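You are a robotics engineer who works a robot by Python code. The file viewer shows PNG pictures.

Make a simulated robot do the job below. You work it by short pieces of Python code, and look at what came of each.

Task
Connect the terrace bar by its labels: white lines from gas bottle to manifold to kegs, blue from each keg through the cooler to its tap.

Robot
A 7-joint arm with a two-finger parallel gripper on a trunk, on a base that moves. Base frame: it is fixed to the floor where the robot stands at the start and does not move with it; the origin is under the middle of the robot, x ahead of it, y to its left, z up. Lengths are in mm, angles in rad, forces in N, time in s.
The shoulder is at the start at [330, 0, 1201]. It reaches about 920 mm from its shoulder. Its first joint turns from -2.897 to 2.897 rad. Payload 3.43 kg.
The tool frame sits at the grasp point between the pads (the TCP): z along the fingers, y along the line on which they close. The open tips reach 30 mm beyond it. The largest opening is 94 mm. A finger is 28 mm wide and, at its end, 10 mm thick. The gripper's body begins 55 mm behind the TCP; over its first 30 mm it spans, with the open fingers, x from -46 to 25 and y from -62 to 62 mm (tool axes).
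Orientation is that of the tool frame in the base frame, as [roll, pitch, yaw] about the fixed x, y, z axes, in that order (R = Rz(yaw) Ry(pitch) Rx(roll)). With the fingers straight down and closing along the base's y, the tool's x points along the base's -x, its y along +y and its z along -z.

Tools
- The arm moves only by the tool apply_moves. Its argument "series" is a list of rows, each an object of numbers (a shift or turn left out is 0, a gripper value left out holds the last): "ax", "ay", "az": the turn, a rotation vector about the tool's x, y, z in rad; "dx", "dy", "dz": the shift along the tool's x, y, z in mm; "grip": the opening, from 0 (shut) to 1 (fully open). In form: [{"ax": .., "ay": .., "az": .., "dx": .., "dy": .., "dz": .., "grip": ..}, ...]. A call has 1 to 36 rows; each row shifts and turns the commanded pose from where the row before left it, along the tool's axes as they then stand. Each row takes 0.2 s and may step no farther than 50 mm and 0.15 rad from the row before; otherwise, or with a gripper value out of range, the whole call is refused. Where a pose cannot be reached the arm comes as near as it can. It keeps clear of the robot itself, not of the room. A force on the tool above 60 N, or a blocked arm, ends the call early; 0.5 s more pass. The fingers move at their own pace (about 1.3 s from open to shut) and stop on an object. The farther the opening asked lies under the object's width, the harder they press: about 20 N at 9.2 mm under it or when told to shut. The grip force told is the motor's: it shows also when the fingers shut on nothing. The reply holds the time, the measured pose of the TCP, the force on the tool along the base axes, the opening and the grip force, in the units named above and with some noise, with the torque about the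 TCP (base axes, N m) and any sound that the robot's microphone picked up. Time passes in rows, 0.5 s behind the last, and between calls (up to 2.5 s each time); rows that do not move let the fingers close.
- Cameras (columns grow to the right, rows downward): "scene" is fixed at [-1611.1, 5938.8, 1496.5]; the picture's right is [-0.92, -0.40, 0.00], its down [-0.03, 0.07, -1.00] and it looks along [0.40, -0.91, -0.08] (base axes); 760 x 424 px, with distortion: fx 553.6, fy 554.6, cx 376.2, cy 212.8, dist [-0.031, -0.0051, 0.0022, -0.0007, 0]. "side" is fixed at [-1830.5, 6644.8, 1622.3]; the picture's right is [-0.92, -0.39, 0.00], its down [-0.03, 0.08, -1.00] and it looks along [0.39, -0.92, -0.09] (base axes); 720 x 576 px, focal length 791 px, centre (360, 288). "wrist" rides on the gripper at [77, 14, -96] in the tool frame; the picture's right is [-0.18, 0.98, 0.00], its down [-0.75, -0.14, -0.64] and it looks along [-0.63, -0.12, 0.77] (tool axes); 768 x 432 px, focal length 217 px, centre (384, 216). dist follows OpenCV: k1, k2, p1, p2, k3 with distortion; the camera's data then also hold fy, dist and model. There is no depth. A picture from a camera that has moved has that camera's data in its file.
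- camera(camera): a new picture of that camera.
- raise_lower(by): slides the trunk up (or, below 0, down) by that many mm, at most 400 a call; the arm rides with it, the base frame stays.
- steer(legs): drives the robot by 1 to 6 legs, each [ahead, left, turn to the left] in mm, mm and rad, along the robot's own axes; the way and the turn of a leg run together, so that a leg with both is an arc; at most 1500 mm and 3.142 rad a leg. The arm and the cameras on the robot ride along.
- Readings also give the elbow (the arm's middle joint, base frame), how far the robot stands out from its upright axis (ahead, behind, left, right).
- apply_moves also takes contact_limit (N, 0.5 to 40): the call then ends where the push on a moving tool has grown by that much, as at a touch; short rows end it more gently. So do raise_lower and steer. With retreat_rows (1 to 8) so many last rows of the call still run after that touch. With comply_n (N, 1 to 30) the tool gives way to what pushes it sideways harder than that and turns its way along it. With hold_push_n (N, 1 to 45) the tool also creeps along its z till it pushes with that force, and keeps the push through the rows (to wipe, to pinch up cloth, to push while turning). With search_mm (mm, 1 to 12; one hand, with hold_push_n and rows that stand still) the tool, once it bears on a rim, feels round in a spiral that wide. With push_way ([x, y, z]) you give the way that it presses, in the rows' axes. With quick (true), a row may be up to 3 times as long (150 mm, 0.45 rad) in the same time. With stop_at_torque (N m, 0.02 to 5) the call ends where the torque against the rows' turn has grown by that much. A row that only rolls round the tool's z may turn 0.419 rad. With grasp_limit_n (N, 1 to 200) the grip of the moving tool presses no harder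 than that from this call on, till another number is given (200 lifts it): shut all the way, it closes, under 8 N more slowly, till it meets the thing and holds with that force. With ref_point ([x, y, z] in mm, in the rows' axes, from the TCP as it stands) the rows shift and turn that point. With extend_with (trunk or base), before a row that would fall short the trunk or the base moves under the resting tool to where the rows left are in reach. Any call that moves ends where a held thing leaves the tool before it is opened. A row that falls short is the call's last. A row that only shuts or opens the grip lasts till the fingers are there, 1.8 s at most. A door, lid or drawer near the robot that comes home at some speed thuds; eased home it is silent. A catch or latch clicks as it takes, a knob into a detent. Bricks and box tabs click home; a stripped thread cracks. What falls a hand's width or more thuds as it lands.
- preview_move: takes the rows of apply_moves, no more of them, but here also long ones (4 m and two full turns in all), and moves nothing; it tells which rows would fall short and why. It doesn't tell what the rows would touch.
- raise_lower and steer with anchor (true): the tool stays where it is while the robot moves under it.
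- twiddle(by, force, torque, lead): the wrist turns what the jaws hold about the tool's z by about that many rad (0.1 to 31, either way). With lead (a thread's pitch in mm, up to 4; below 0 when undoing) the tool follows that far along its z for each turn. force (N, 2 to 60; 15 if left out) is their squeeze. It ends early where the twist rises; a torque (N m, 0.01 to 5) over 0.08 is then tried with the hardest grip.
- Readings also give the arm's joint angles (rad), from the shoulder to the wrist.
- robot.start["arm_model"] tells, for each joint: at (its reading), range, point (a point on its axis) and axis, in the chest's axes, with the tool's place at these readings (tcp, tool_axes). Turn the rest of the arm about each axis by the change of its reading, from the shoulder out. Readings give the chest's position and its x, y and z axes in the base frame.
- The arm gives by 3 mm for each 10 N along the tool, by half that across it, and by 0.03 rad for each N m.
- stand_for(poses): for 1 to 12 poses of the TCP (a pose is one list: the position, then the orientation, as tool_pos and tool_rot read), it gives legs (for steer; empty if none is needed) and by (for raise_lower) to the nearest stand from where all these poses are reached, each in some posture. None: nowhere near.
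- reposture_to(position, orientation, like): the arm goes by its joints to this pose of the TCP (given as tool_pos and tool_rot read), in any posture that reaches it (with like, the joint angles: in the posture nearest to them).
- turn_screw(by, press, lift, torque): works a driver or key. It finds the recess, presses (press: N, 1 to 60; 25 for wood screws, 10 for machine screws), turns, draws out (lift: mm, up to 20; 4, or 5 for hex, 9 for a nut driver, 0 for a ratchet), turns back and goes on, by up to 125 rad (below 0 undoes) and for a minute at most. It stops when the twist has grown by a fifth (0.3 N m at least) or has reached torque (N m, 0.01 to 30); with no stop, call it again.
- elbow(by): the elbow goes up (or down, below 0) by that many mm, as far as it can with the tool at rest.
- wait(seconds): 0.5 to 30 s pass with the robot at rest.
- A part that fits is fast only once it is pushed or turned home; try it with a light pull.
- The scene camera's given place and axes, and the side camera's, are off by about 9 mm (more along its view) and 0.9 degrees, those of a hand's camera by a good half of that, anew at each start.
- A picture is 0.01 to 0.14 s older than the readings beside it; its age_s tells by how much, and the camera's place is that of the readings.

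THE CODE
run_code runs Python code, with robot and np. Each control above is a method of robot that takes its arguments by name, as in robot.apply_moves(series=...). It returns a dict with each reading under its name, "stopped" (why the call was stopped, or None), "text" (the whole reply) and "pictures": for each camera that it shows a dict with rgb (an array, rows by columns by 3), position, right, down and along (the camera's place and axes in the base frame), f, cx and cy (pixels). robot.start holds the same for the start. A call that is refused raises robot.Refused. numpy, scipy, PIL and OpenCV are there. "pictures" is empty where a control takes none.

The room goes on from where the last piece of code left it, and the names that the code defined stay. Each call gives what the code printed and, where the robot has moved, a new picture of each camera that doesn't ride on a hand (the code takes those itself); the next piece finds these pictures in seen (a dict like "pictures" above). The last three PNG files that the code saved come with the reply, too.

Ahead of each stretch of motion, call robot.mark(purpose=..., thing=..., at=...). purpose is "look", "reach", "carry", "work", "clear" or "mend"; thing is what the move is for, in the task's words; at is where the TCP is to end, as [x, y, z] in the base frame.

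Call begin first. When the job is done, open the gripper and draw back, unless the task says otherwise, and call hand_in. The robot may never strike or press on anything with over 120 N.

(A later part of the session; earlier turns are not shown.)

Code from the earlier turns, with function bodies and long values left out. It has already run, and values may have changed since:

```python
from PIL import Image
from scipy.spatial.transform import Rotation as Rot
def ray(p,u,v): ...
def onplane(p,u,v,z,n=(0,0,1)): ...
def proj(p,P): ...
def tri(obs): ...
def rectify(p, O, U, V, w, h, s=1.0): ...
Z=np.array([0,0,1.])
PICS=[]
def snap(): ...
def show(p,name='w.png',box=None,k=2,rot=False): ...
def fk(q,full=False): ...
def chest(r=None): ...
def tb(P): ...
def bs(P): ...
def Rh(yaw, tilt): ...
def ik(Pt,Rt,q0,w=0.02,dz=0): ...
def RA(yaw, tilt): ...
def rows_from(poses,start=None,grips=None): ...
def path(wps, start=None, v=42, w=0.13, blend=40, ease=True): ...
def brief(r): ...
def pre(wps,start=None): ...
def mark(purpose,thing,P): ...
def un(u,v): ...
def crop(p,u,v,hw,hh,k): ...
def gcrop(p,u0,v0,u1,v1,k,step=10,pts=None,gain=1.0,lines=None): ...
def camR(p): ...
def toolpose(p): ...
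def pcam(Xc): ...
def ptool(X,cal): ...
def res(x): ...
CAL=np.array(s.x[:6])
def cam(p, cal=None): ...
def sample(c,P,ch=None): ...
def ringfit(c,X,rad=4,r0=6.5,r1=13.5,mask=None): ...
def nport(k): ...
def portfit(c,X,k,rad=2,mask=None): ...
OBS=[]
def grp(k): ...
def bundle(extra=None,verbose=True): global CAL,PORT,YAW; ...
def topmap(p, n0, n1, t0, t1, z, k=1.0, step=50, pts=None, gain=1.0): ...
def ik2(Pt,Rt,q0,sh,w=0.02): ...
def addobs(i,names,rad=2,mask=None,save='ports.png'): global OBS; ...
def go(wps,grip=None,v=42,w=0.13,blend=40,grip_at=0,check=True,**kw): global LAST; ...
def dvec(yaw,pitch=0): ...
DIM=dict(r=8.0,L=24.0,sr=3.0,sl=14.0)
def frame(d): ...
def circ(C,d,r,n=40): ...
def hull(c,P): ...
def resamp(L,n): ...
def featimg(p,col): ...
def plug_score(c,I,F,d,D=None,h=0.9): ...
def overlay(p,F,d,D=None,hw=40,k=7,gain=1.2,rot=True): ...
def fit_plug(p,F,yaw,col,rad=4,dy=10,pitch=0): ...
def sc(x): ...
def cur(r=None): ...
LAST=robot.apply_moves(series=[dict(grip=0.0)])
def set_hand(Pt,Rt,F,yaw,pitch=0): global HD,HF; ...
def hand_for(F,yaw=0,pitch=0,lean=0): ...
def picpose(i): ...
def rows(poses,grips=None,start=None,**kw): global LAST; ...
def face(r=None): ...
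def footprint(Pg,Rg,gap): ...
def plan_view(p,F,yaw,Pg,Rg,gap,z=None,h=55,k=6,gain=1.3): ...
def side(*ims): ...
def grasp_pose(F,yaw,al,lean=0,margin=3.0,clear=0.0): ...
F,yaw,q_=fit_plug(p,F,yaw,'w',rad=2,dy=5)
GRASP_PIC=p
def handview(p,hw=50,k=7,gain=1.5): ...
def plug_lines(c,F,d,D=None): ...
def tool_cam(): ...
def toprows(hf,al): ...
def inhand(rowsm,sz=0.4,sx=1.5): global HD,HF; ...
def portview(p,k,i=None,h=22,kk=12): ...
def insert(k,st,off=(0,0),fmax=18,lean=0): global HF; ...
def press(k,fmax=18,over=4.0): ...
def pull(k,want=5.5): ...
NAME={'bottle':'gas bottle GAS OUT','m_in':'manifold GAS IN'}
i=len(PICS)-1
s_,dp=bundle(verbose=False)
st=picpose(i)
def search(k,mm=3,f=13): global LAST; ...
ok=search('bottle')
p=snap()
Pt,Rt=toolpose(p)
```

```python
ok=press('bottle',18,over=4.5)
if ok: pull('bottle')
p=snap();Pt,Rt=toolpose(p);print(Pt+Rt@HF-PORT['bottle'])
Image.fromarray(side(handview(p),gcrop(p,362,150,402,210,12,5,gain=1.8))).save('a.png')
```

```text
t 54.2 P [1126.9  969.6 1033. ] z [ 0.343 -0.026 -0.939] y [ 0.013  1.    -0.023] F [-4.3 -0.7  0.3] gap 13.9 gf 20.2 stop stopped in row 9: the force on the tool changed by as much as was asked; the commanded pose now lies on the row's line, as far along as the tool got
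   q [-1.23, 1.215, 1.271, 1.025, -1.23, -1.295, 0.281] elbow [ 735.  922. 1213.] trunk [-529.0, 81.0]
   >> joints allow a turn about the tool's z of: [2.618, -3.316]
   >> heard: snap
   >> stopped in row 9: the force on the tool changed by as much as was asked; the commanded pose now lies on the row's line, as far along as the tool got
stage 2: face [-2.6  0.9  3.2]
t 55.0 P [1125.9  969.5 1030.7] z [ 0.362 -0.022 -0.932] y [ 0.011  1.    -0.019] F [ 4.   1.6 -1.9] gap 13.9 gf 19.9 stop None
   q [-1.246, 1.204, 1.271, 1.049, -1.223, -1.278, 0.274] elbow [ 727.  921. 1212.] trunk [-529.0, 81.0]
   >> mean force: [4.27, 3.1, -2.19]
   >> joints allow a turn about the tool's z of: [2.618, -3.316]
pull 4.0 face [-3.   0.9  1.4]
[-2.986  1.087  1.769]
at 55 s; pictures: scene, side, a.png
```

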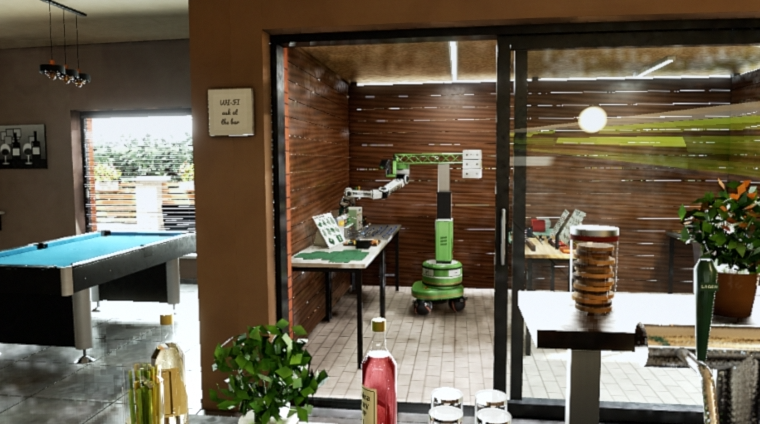

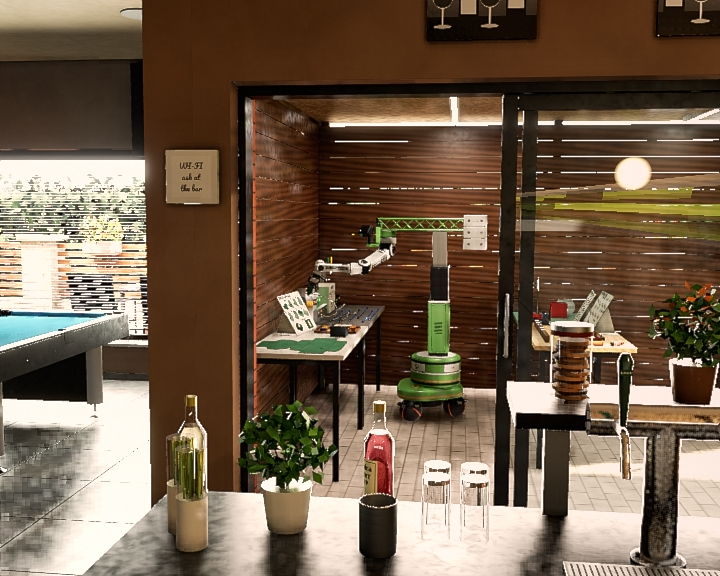

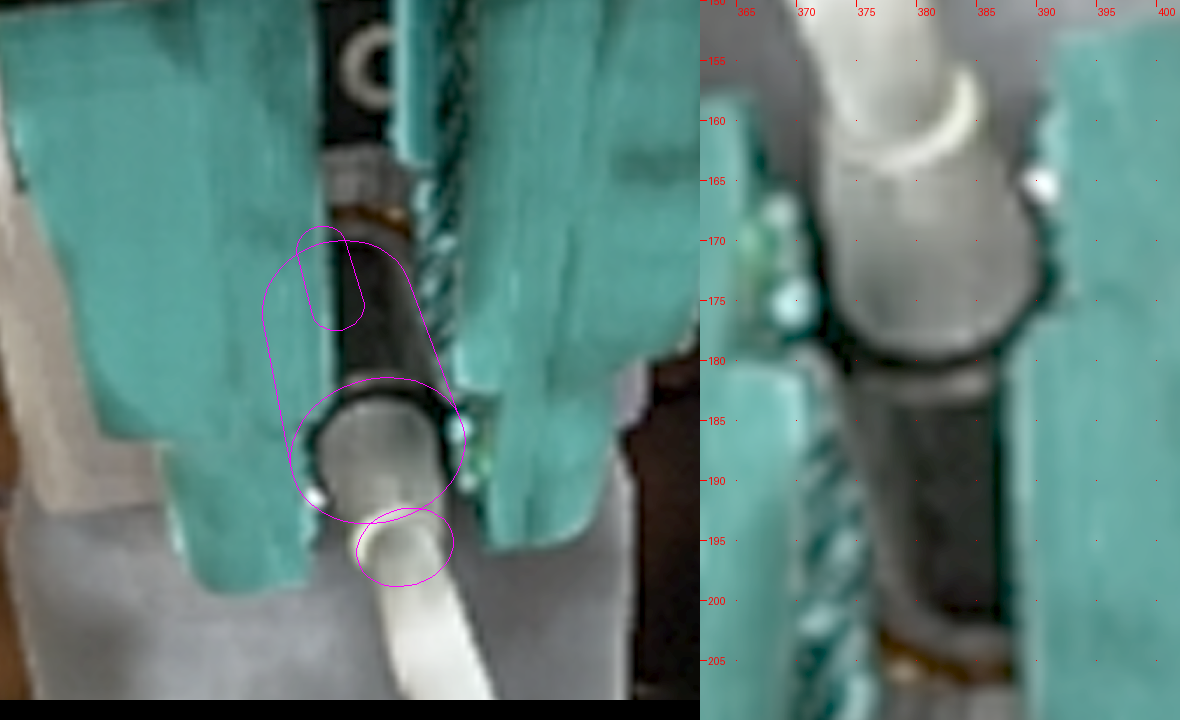

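```python
ZT=780.4;RP=7.7
a=np.radians(20.3);d_=np.array([-np.cos(a),0,np.sin(a)]);dn_=np.array([np.sin(a),0,np.cos(a)])
ROWOFF=np.array([202.0,181.2,162.7])-toprows(d_*28.3+dn_*26.1,20.3);print(ROWOFF)
def set_hand(Pt,Rt,F,yaw,pitch=0):
    global HF,HD
    HF=Rt.T@(np.array(F)-Pt);HF[1]=-0.3
    HD=Rt.T@dvec(yaw,pitch);HD[1]=0;HD/=np.linalg.norm(HD)
    al=np.degrees(np.arctan2(HD[2],-HD[0]));a=np.radians(al)
    print('hand',HF,'alpha',round(al,1),'FN',round(HF@HD,1),'margin',round(HF@HD-14*np.cos(a)-30*np.sin(a),1),'FZ',round(HF@np.array([np.sin(a),0,np.cos(a)]),1))
def release(k,gap=26):
    P,R=cur();f=tb(LAST['ft_force'])[0];s=np.clip(f/3,-3,3)
    mark('clear','plug in '+NAME[k],P+[-10,0,50])
    rows([(P+[s,0,0],R),(P+[s,0,0],R)],grips=[None,gap/94])
release('bottle')
P,R=cur()
mark('reach','white line (manifold to LAGER keg), first plug',(970,790,860))
go([(P+[-15,0,55],R),((1000,830,1080),RA(35,20)),((950,770,990),RA(70,20))])
p=snap();show(p,rot=True)
Image.fromarray(topmap(p,750,1100,650,1050,788,3,50)).save('a.png')
```

```text
[-0.616  0.065  0.892]
t 55.9 P [1124.9  969.4 1031. ] z [ 0.356 -0.021 -0.934] y [ 0.01   1.    -0.019] F [0.2 0.4 0.3] gap 25.9 gf 0.0 stop None
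   q [-1.243, 1.208, 1.271, 1.044, -1.225, -1.286, 0.274] elbow [ 727.  920. 1212.] trunk [-529.0, 81.0]
   >> joints allow a turn about the tool's z of: [2.618, -3.316]
t 59.0 P [951.4 768.6 989.9] z [ 0.122  0.325 -0.938] y [-0.939  0.345 -0.002] F [-0.9  0.9  0.4] gap 25.9 gf 0.0 stop None
   q [-1.382, 1.154, 1.651, 2.032, -0.812, -1.78, -1.817] elbow [ 679.  926. 1179.] trunk [-529.0, 81.0]
   >> joints allow a turn about the tool's z of: [1.222, -1.396]
at 59 s; pictures: scene, side, w.png, a.png
```

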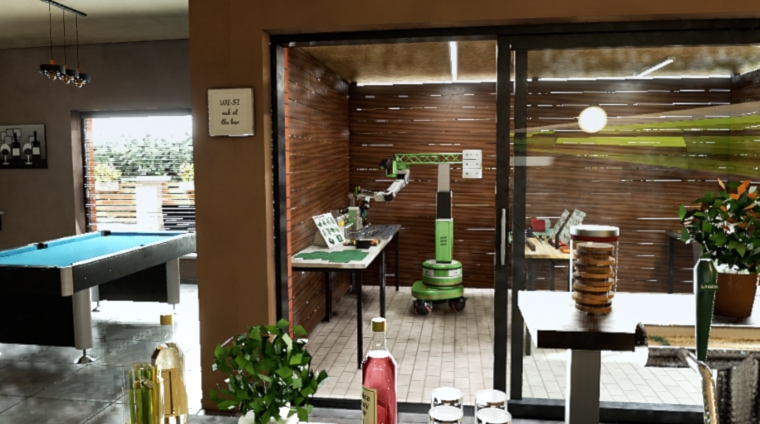

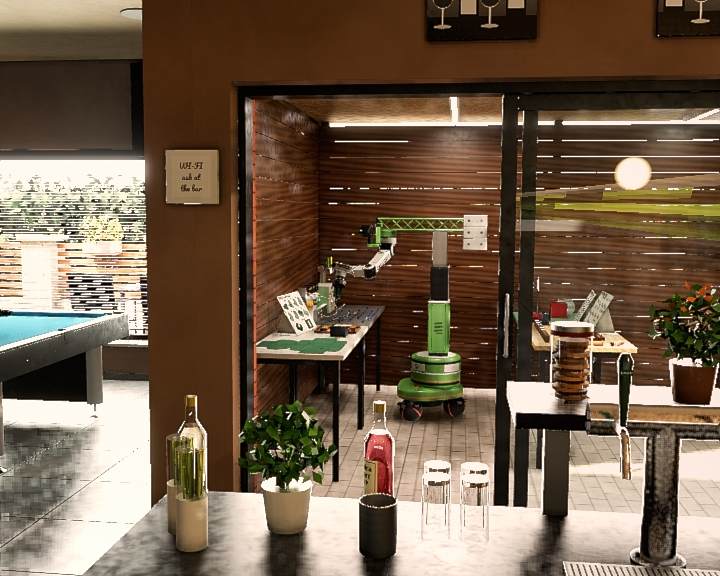

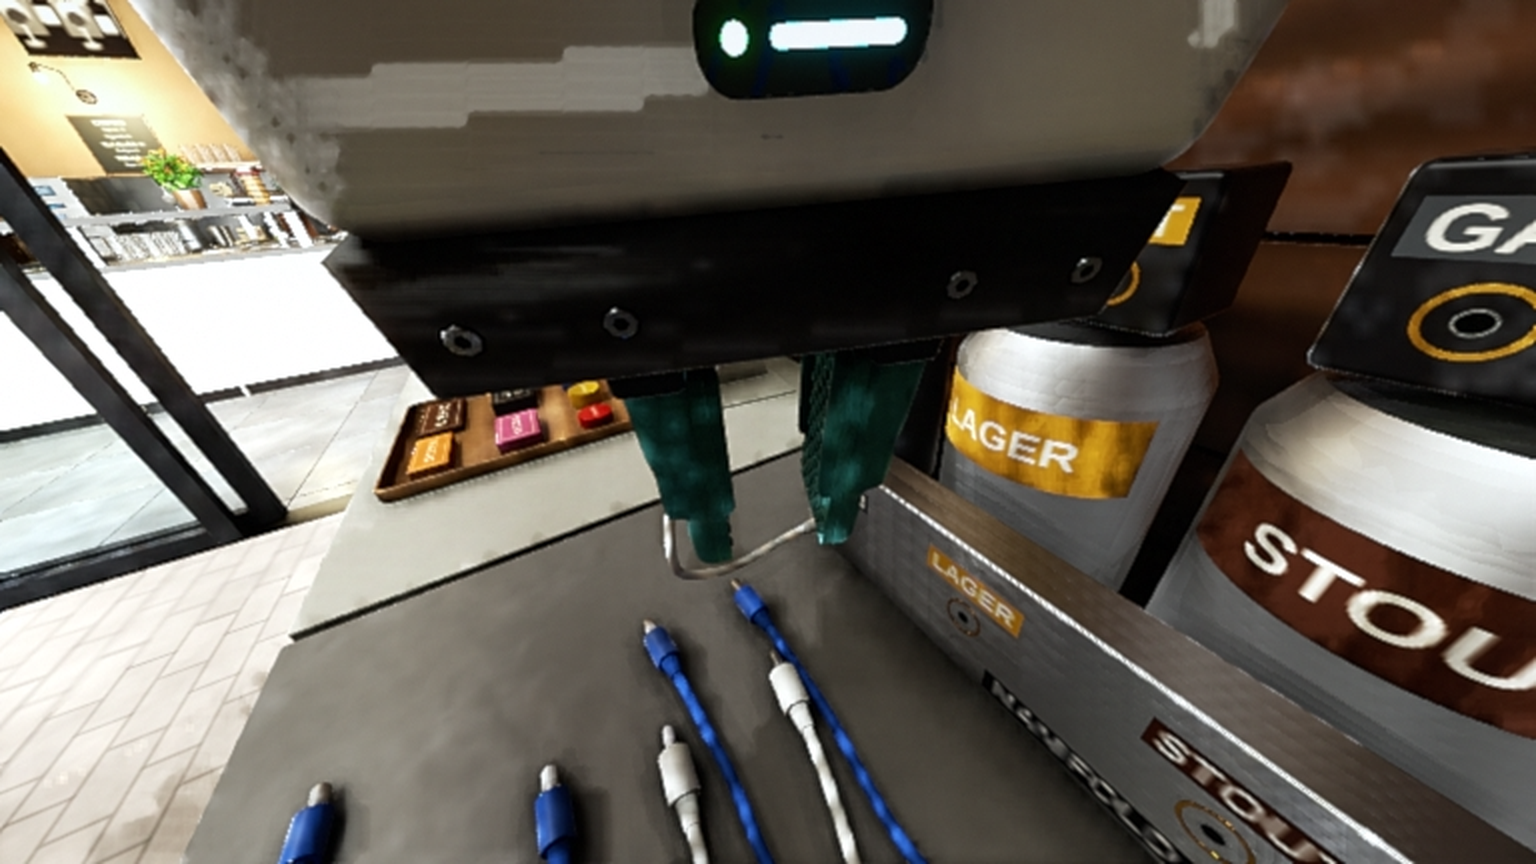

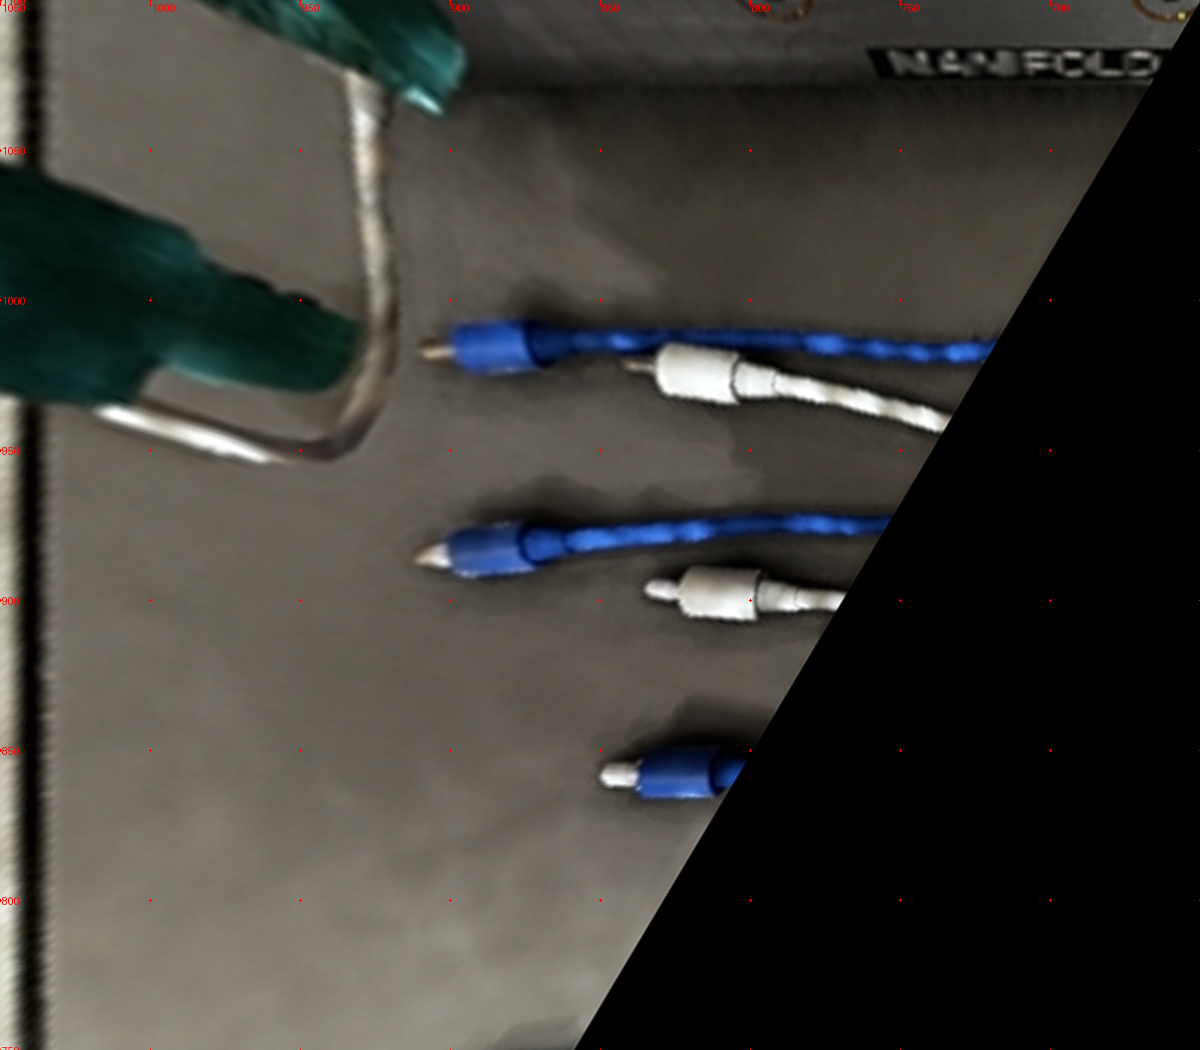

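```python
i=len(PICS)-1
addobs(i,['m_L','m_S','kS_gas'],rad=3,save=None);s_,dp=bundle(verbose=False);print(CAL,dp[i])
def grasp_pose(F,yaw,al,lean=0,margin=3.0,clear=0.8):
    a=np.radians(al);d=dvec(yaw)
    FN=14*np.cos(a)+30*np.sin(a)+margin;FZ=14*np.sin(a)+30*np.cos(a)+clear-RP+22*abs(np.sin(np.radians(lean)))
    L=Rot.from_rotvec(d*np.radians(lean)).as_matrix()
    return np.array(F,float)+L@(-d*FN+Z*FZ),L@RA(yaw,al)
ZA=ZT+RP
def hover(F0,yaw0,col,al=20,lean=0,h=40,via=[],gap=24,fit0=True,rad=6,dy=15,**kw):
    global F,yaw,p
    F,yaw=np.array([F0[0],F0[1],ZA],float),yaw0
    if fit0: F,yaw,q_=fit_plug(PICS[-1],F,yaw,col,rad=rad,dy=dy);print('far fit',F,round(yaw,1),round(q_,2))
    Pg,Rg=grasp_pose(F,yaw,al,lean)
    go(via+[(Pg+[0,0,h],Rg)],grip=gap/94,**kw)
    p=snap();show(p,rot=True,k=1.5)
    refit(col,al,lean,gap)
def refit(col,al=20,lean=0,gap=24,rad=5,dy=10):
    global F,yaw
    F,yaw,q_=fit_plug(p,F,yaw,col,rad=rad,dy=dy);print('fit',F,round(yaw,1),round(q_,2))
    Pg,Rg=grasp_pose(F,yaw,al,lean)
    Image.fromarray(side(overlay(p,F,dvec(yaw),None,40,8,1.2),plan_view(p,F,yaw,Pg,Rg,gap))).save('a.png')
hover((977,827),82,'w',gap=23)
```

```text
m_L [-0.88 -0.24] 380 
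m_S [-1.03 -0.33] 831 
kS_gas [-0.87  0.04] 1238 
[-6.453 -1.934  1.093 -0.003  0.011  0.002] [ 0.128  0.573  0.008 -0.    -0.    -0.   ]
far fit [977.494 827.566 788.1  ] 81.0 0.65
t 60.5 P [970.3 802.3 852.5] z [ 0.049  0.337 -0.94 ] y [-0.988  0.153  0.003] F [0.7 0.1 0.1] gap 22.7 gf 0.1 stop None
   q [-1.365, 0.979, 1.763, 1.672, -0.625, -1.564, -1.847] elbow [ 676.  891. 1123.] trunk [-529.0, 81.0]
   >> joints allow a turn about the tool's z of: [2.967, -1.92]
fit [977.156 827.406 788.1  ] 81.9 0.52
at 61 s; pictures: scene, side, w.png, a.png
```

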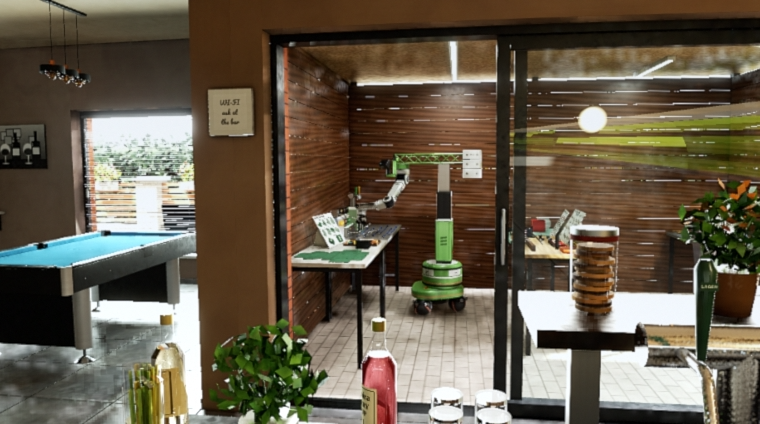

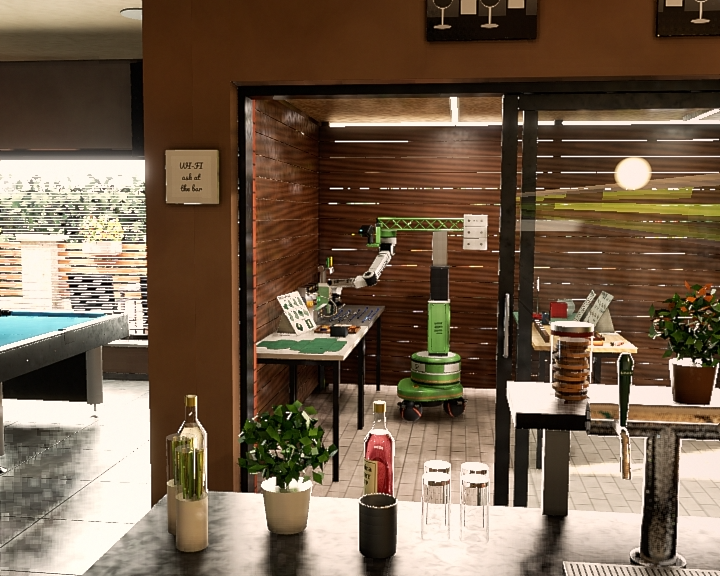

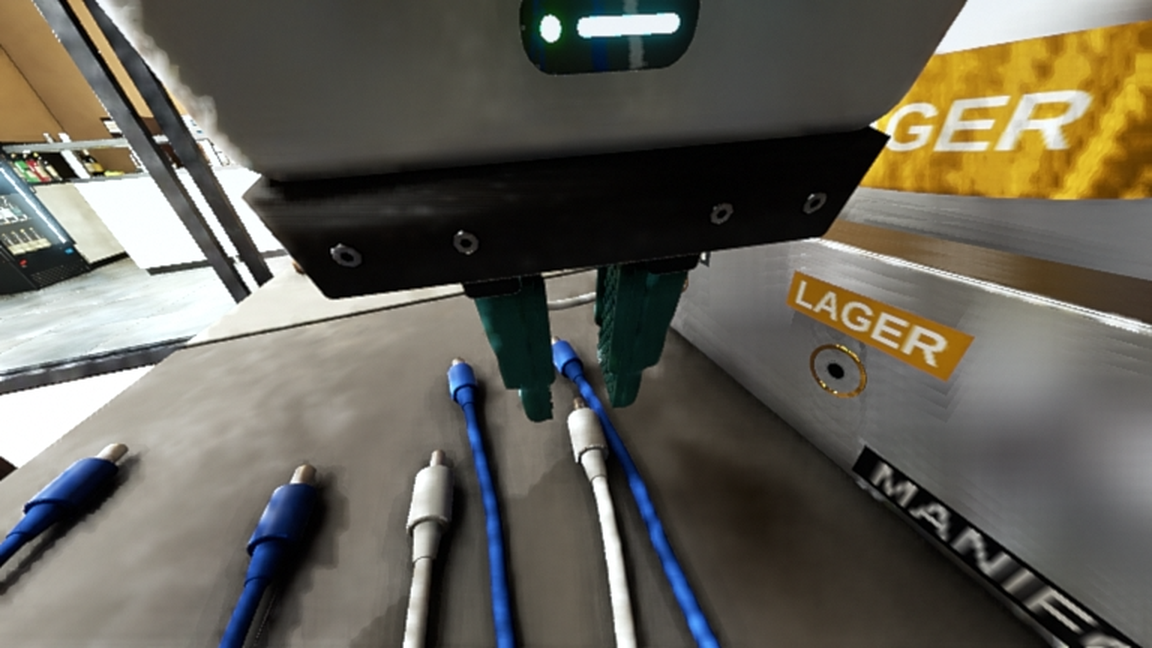

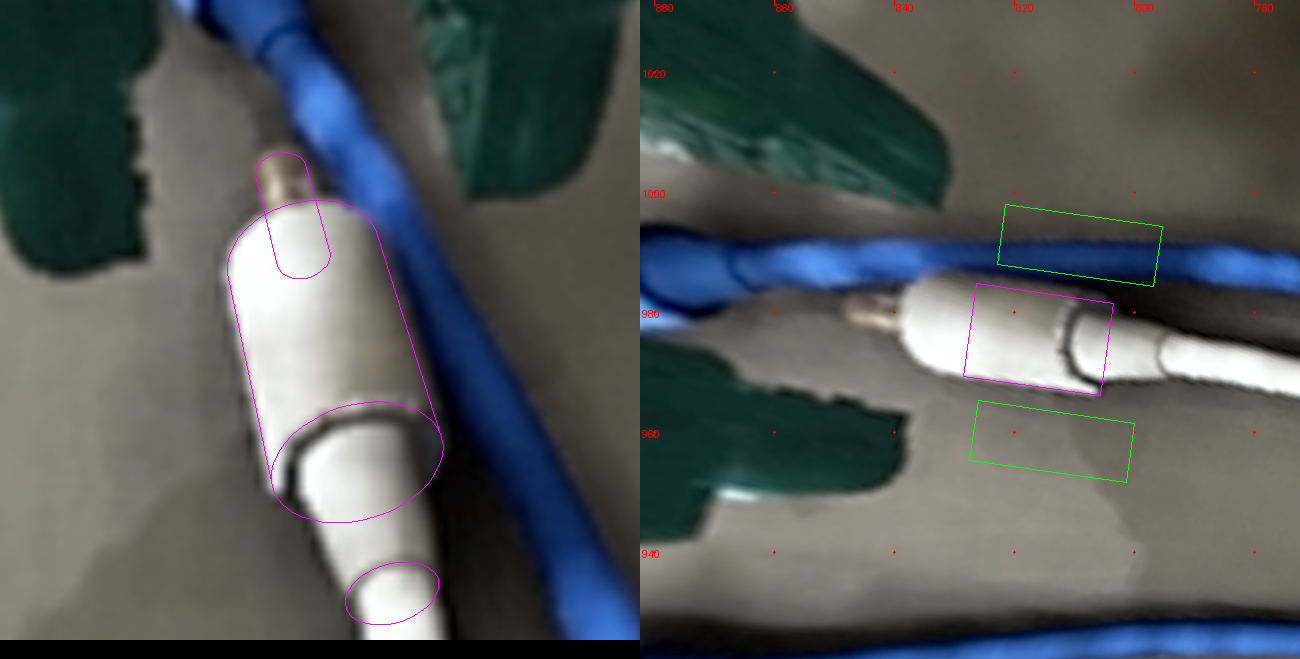

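```python
def descend(col,al=20,lean=0,nudge=0,gap=23,back=0.0):
    global F,yaw,p
    st=toolpose(p);Pg,Rg=grasp_pose(F,yaw,al,lean);d,e,_=frame(dvec(yaw))
    if nudge:
        hs=[(26,0),(15,0),(8.5,0),(7,.1),(7,.4),(7,.7),(6.5,.95),(4,1),(1.5,1),(0,1)]
    else: hs=[(26,0),(15,0),(7,0),(3,0),(1,0),(0,0)]
    ps=[(Pg+Z*h+e*s*nudge-d*back*s,Rg) for h,s in hs]
    rows(ps,start=st,contact_limit=4)
    p=snap();F0=F.copy()
    if nudge:
        F,yaw,q_=fit_plug(p,F+e*(nudge-np.sign(nudge)*(gap/2-RP)),yaw,col,rad=4,dy=15)
    else: F,yaw,q_=fit_plug(p,F,yaw,col,rad=1.5,dy=3)
    Pt,Rt=toolpose(p);print('fit',F,round(yaw,1),round(q_,2),'moved',np.round([(F-F0)@d,(F-F0)@e],1),'FN',round((F-Pt)@d,1),'FZ',round(Pt[2]-F[2],1))
    Image.fromarray(overlay(p,F,dvec(yaw),None,45,8,1.4)).save('a.png')
descend('w',nudge=15,back=1.0)
```

```text
t 63.4 P [961.1 802.8 824. ] z [ 0.05   0.335 -0.941] y [-0.989  0.145 -0.001] F [ 1.  -0.7  1.6] gap 23.0 gf 0.3 stop stopped in row 9: the force on the tool changed by as much as was asked; the commanded pose now lies on the row's line, as far along as the tool got
   q [-1.395, 0.932, 1.803, 1.641, -0.571, -1.517, -1.847] elbow [ 664.  881. 1107.] trunk [-530.0, 80.0]
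   >> joints allow a turn about the tool's z of: [3.491, -1.92]
   >> stopped in row 9: the force on the tool changed by as much as was asked; the commanded pose now lies on the row's line, as far along as the tool got
fit [969.256 829.26  788.1  ] 82.5 0.3 moved [0.7 8.1] FN 27.7 FZ 34.5
at 63 s; pictures: scene, side, a.png
```

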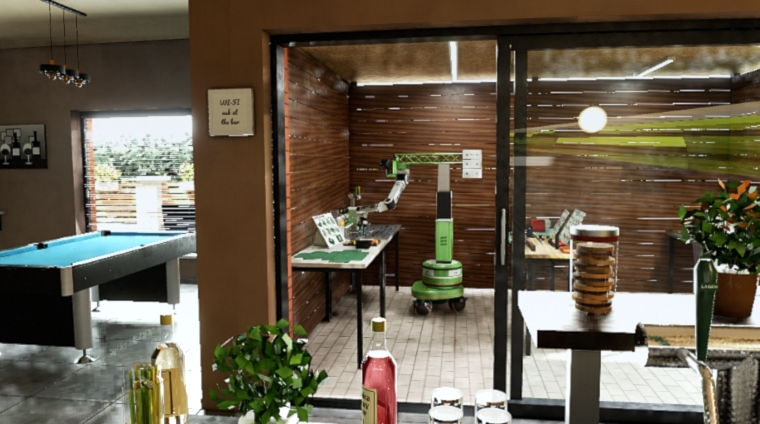

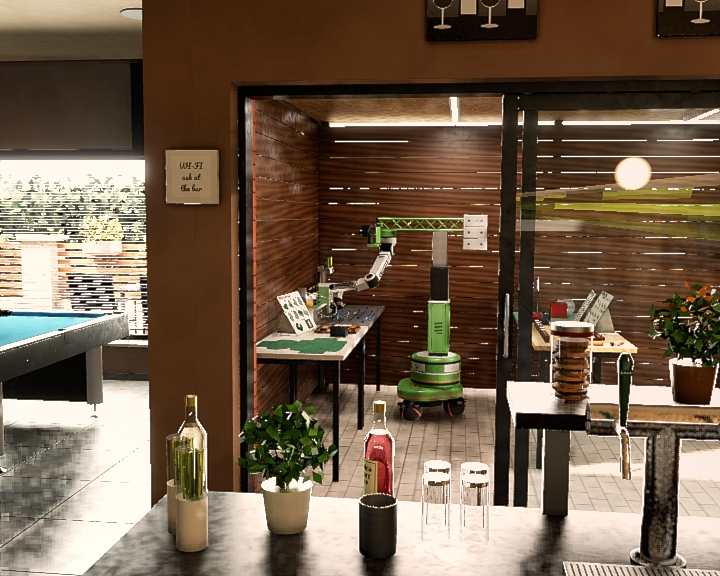

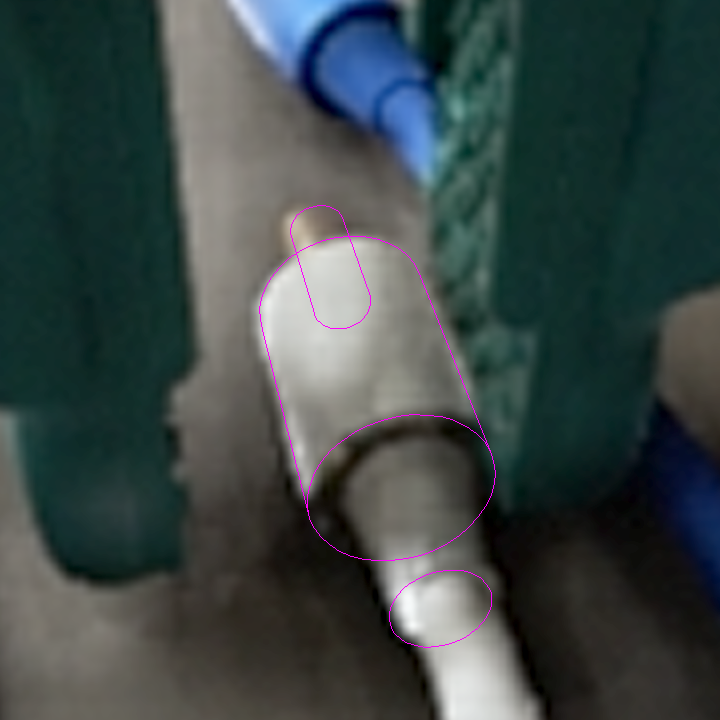

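```python
st=toolpose(p);Pg,Rg=grasp_pose(F,yaw,20);d,e,_=frame(dvec(yaw));print((st[0]-Pg)@e,(st[0]-Pg)@d,(st[0]-Pg)[2])
ps=[(Pg+Z*h+e*s,Rg) for h,s in [(8,2.2),(5,2),(2,2),(0,2)]]
rows(ps,start=st,contact_limit=4)
p=snap();F,yaw,q_=fit_plug(p,F,yaw,'w',rad=1.5,dy=3);Pt,Rt=toolpose(p)
print('fit',F,round(yaw,1),round(q_,2),'FN',round((F-Pt)@d,1),'FZ',round(Pt[2]-F[2],1),'lat',(F-Pt)@e)
Image.fromarray(overlay(p,F,dvec(yaw),None,45,8,1.4)).save('a.png')
```

```text
5.3142193078146045 -1.202741476591299 8.382785229186652
t 64.5 P [961.2 803.4 814.9] z [ 0.045  0.336 -0.941] y [-0.991  0.131 -0.001] F [-0.6 -0.8 -0.4] gap 22.7 gf 0.1 stop None
   q [-1.386, 0.918, 1.798, 1.611, -0.562, -1.506, -1.847] elbow [ 667.  879. 1103.] trunk [-530.0, 80.0]
   >> joints allow a turn about the tool's z of: [5.411, -1.92]
fit [968.005 827.56  788.1  ] 84.5 0.26 FN 24.8 FZ 25.8 lat -2.2439657649772125
at 65 s; pictures: scene, side, a.png
```

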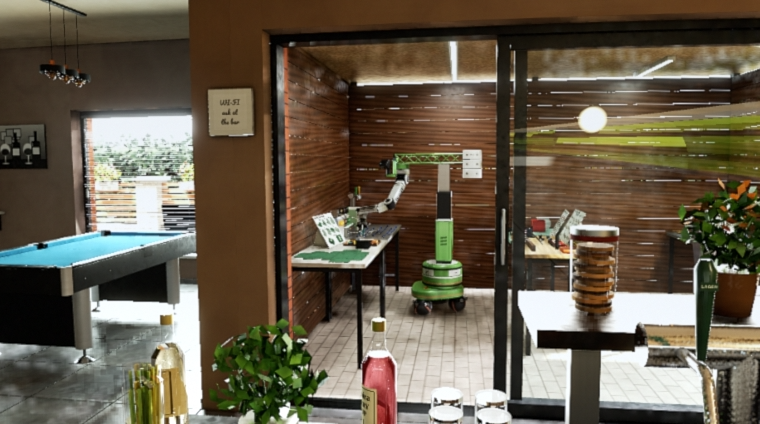

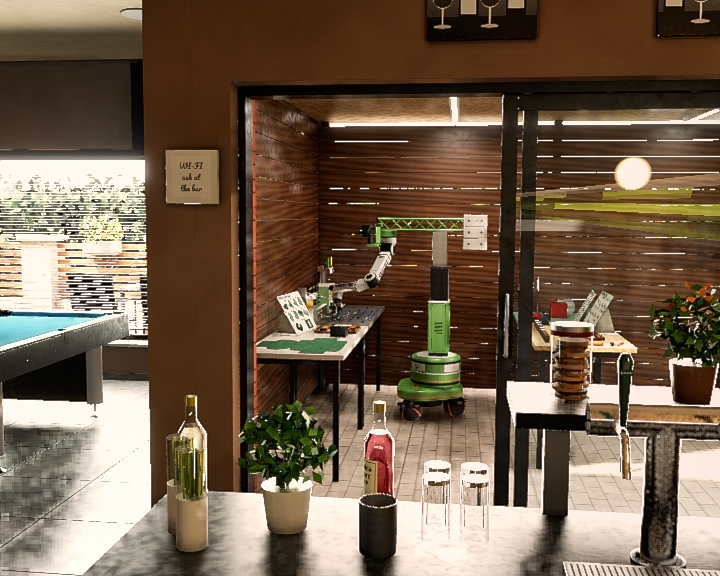

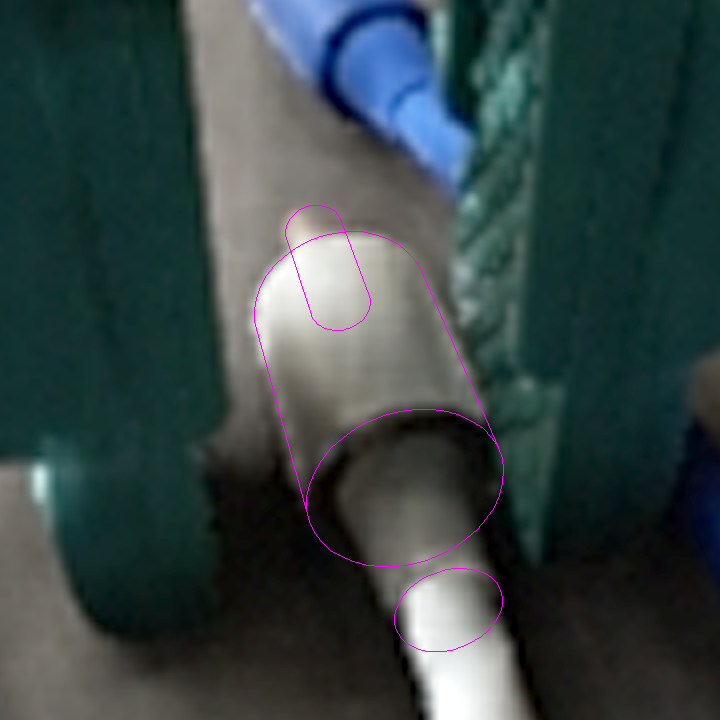

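```python
def shut(al=20,lean=0,margin=3.2,keep_lat=True):
    global p,GRASP_PIC
    Pt,Rt=toolpose(p);Pg,Rg=grasp_pose(F,yaw,al,lean,margin=margin);d,e,_=frame(dvec(yaw))
    mv=d*((Pg-Pt)@d)
    if not keep_lat: mv=mv+e*((Pg-Pt)@e)
    print('shift',mv)
    rows([(Pt+mv,Rt),(Pt+mv,Rt)],grips=[None,0.0],start=(Pt,Rt))
    dd=np.cross(Rt[:,1],Z);set_hand(Pt+mv,Rt,F,np.degrees(np.arctan2(dd[1],dd[0])))
    p=snap();GRASP_PIC=p
    Image.fromarray(side(handview(p),gcrop(p,362,150,402,210,12,5,gain=1.6))).save('a.png')
    print('model rows',toprows(HF,np.degrees(np.arctan2(HD[2],-HD[0])))+ROWOFF)
shut()
```

```text
shift [-0.18  -1.885 -0.   ]
t 65.4 P [962.9 801.1 814.8] z [ 0.045  0.336 -0.941] y [-0.991  0.131 -0.001] F [ 0.9 -0.2  0.1] gap 13.8 gf 20.1 stop None
   q [-1.382, 0.916, 1.798, 1.611, -0.56, -1.508, -1.85] elbow [ 668.  879. 1104.] trunk [-530.0, 80.0]
   >> joints allow a turn about the tool's z of: [5.411, -1.92]
hand [-16.376  -0.3    33.339] alpha 19.8 FN 26.7 margin 3.4 FZ 25.8
model rows [201.588 180.198 161.281]
at 65 s; pictures: scene, side, a.png
```

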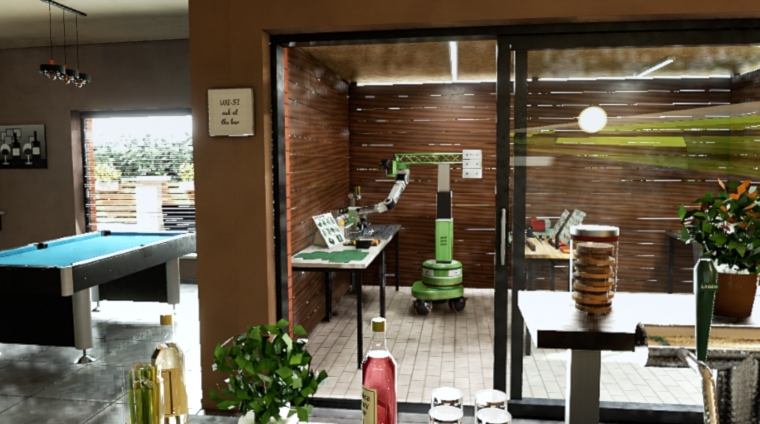

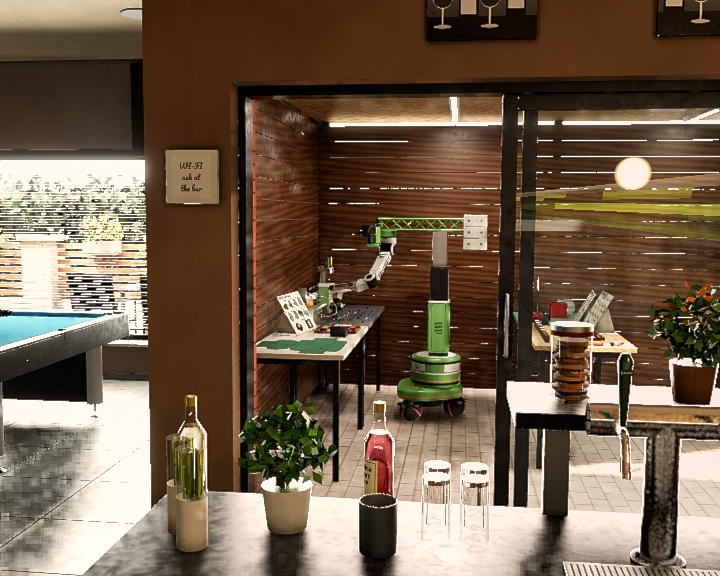

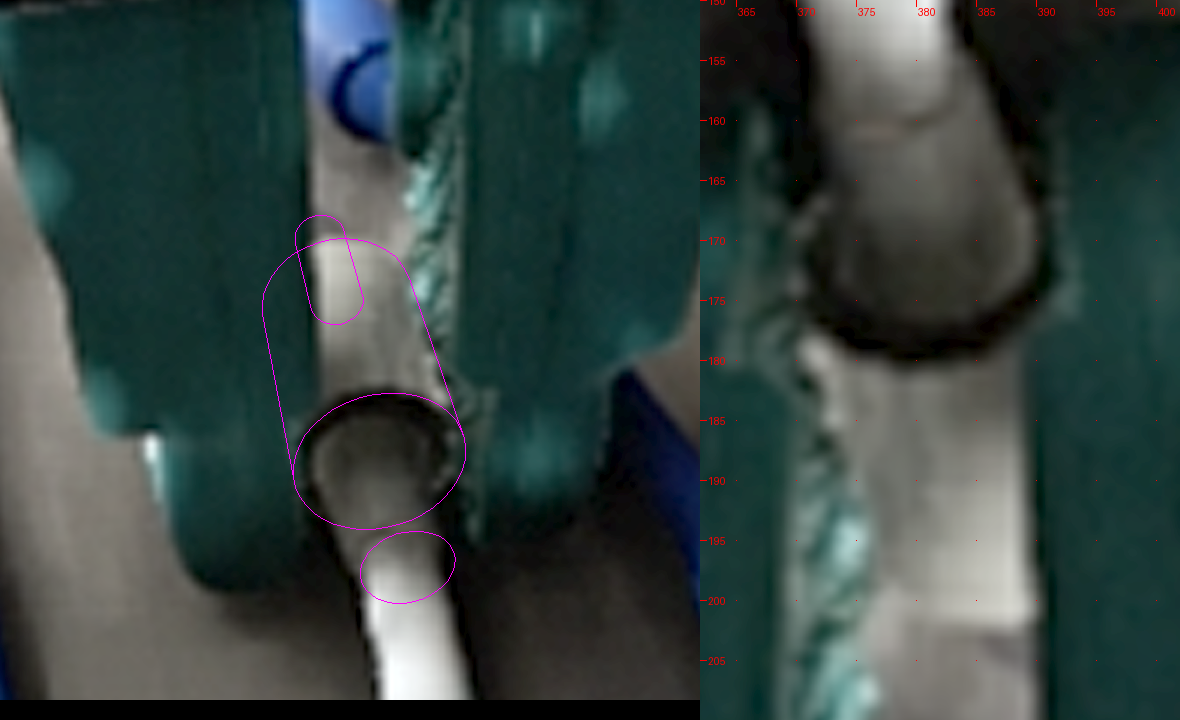

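```python
DIM.update(sl=13.5)
def carry(k,via,dist=33,v=35,lean=0,ports=()):
    global p,st,dp
    Pp,Rp=hand_for(PORT[k]-[dist,0,0],lean=lean)
    mark('carry',('white' if COL=='w' else 'blue')+' line to '+NAME[k],Pp)
    go(via+[(Pp,Rp)],v=v)
    p=snap();show(p,rot=True,k=1.5);aim(k,ports)
def aim(k,ports=(),own=True):
    global st,dp
    i=len(PICS)-1
    if ports: addobs(i,ports,rad=2.5,save=None)
    if own: addobs(i,[k],rad=2.5,mask=lambda a:(np.cos(a)<-0.1)&(np.abs(np.sin(a))>0.3),save=None)
    s_,dp=bundle(verbose=False);st=picpose(i)
    print(k,PORT[k],'face-port',st[0]+st[1]@HF-PORT[k],'dir',st[1]@HD,'dp',dp.get(i))
    Image.fromarray(side(portview(p,k,i,h=20,kk=12),gcrop(p,362,150,402,210,12,5,gain=1.6))).save('a.png')
    print('model rows',toprows(HF,np.degrees(np.arctan2(HD[2],-HD[0])))+ROWOFF)
COL='w'
inhand([202.2,180.3,161.4])
P,R=cur()
carry('m_L',[(P+[0,-3,35],R),(np.array([985,785,855.]),RA(25,20))],ports=['m_S','m_C'])
```

```text
fwd,up,nose down [ 0.711  0.074 -0.976] res [-0.074  0.061 -0.036]
alpha 18.9 FN 27.0 margin 4.0
t 68.7 P [1014.6  779.4  852. ] z [ 0.325  0.005 -0.946] y [-0.     1.     0.005] F [-1.  -1.1  0.3] gap 13.8 gf 20.3 stop None
   q [-1.316, 1.257, 2.032, 1.595, -1.018, -0.853, -0.553] elbow [ 699.  930. 1203.] trunk [-530.0, 80.0]
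   >> joints allow a turn about the tool's z of: [1.222, -3.316]
m_S [ 0.23 -0.79] 2622 
m_C [ 0.13 -0.67] 867 
m_L [-1.15 -0.75] 486 
m_L [1075.331  778.342  824.961] face-port [-33.657   1.611   0.094] dir [ 1.     0.001 -0.001] dp [-0.198  0.326  0.701  0.    -0.     0.   ]
model rows [202.106 180.368 161.398]
at 69 s; pictures: scene, side, w.png, a.png
```

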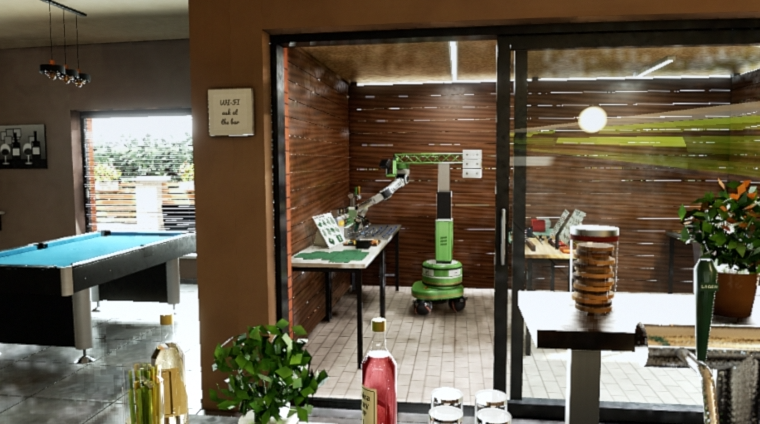

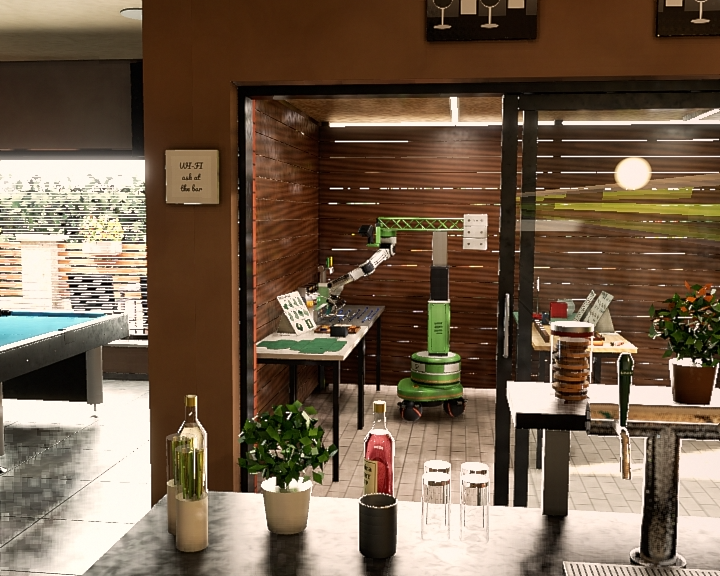

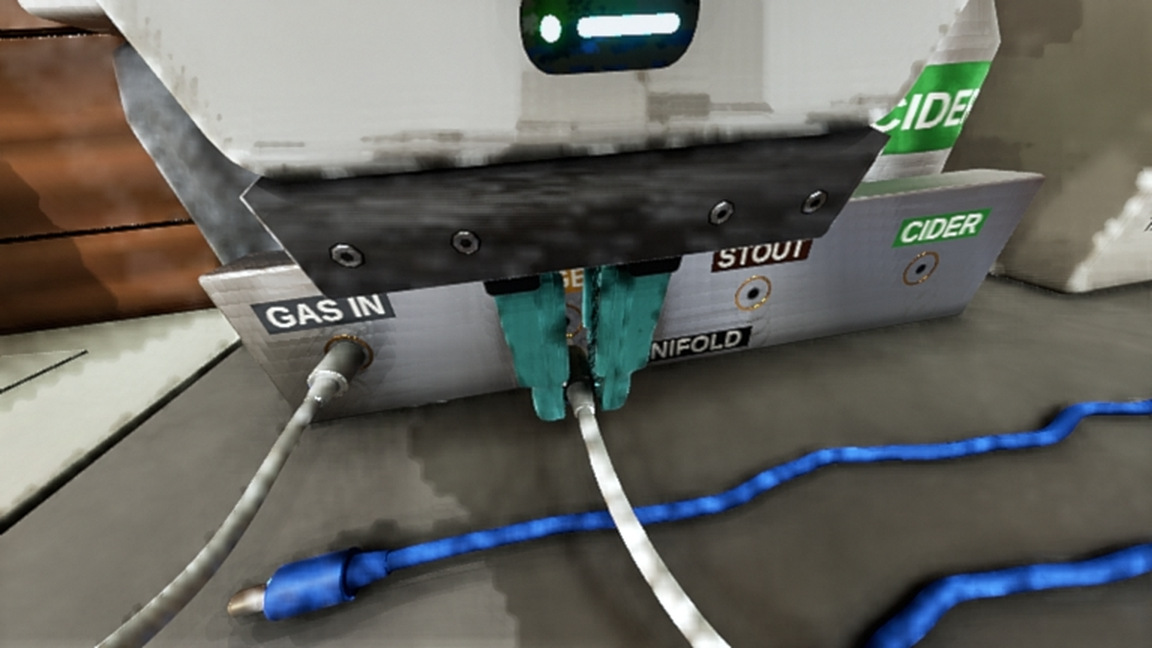

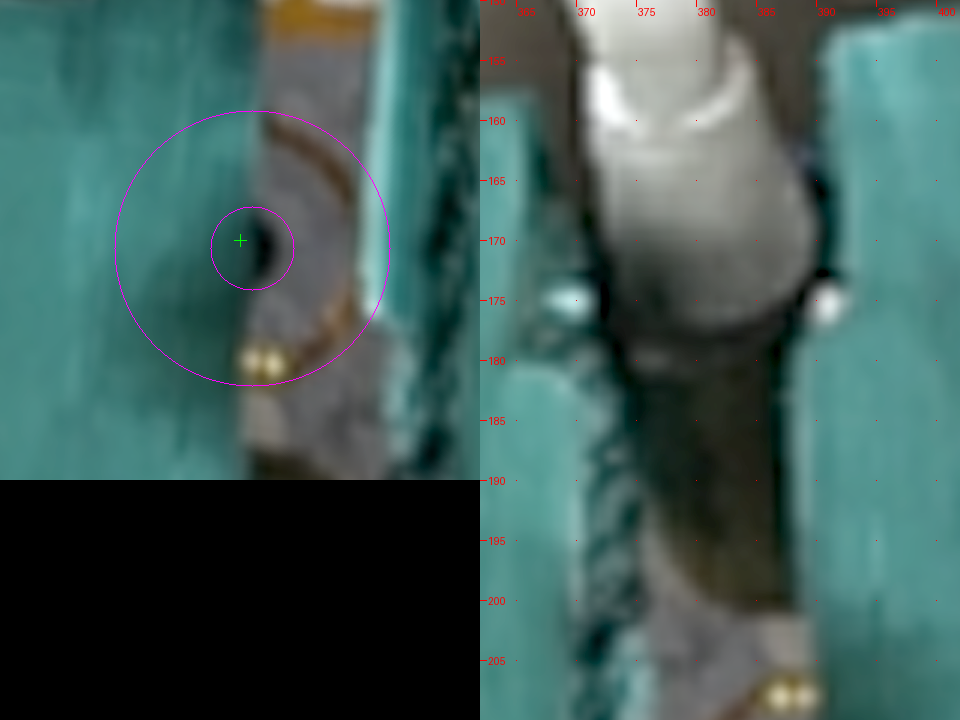

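```python
i=len(PICS)-1
OBS=[o for o in OBS if not((o[0],o[1]) in [(8,'m_in'),(15,'bottle'),(i,'m_L')])]
aim('m_L',own=False);print(PORT['m_in'],PORT['bottle'])
HF[1]=0.2
ok=insert('m_L',st)
if ok: pull('m_L')
p=snap();Pt,Rt=toolpose(p);print(Pt+Rt@HF-PORT['m_L'])
Image.fromarray(side(handview(p),gcrop(p,362,150,402,210,12,5,gain=1.8))).save('a.png')
```

```text
m_L [1075.285  778.572  824.928] face-port [-33.324   0.884  -0.101] dir [ 1.     0.001 -0.001] dp [ 0.089 -0.172  0.473  0.    -0.    -0.   ]
model rows [202.109 180.341 161.347]
[1075.358  893.394  824.928] [1158.289  969.571 1003.64 ]
t 71.0 P [1036.9  778.   850.8] z [ 0.329 -0.003 -0.944] y [-0.001  1.    -0.003] F [0.1 0.2 1.1] gap 13.8 gf 19.6 stop stopped in row 8: the force on the tool changed by as much as was asked; the commanded pose now lies on the row's line, as far along as the tool got
   q [-1.274, 1.241, 2.0, 1.527, -1.054, -0.848, -0.513] elbow [ 713.  923. 1199.] trunk [-531.0, 79.0]
   >> joints allow a turn about the tool's z of: [1.571, -3.316]
   >> stopped in row 8: the force on the tool changed by as much as was asked; the commanded pose now lies on the row's line, as far along as the tool got
stage 1: face [-11.2  -0.5  -0.2]
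NOT IN
[-11.496  -0.676  -0.632]
at 71 s; pictures: scene, side, a.png
```

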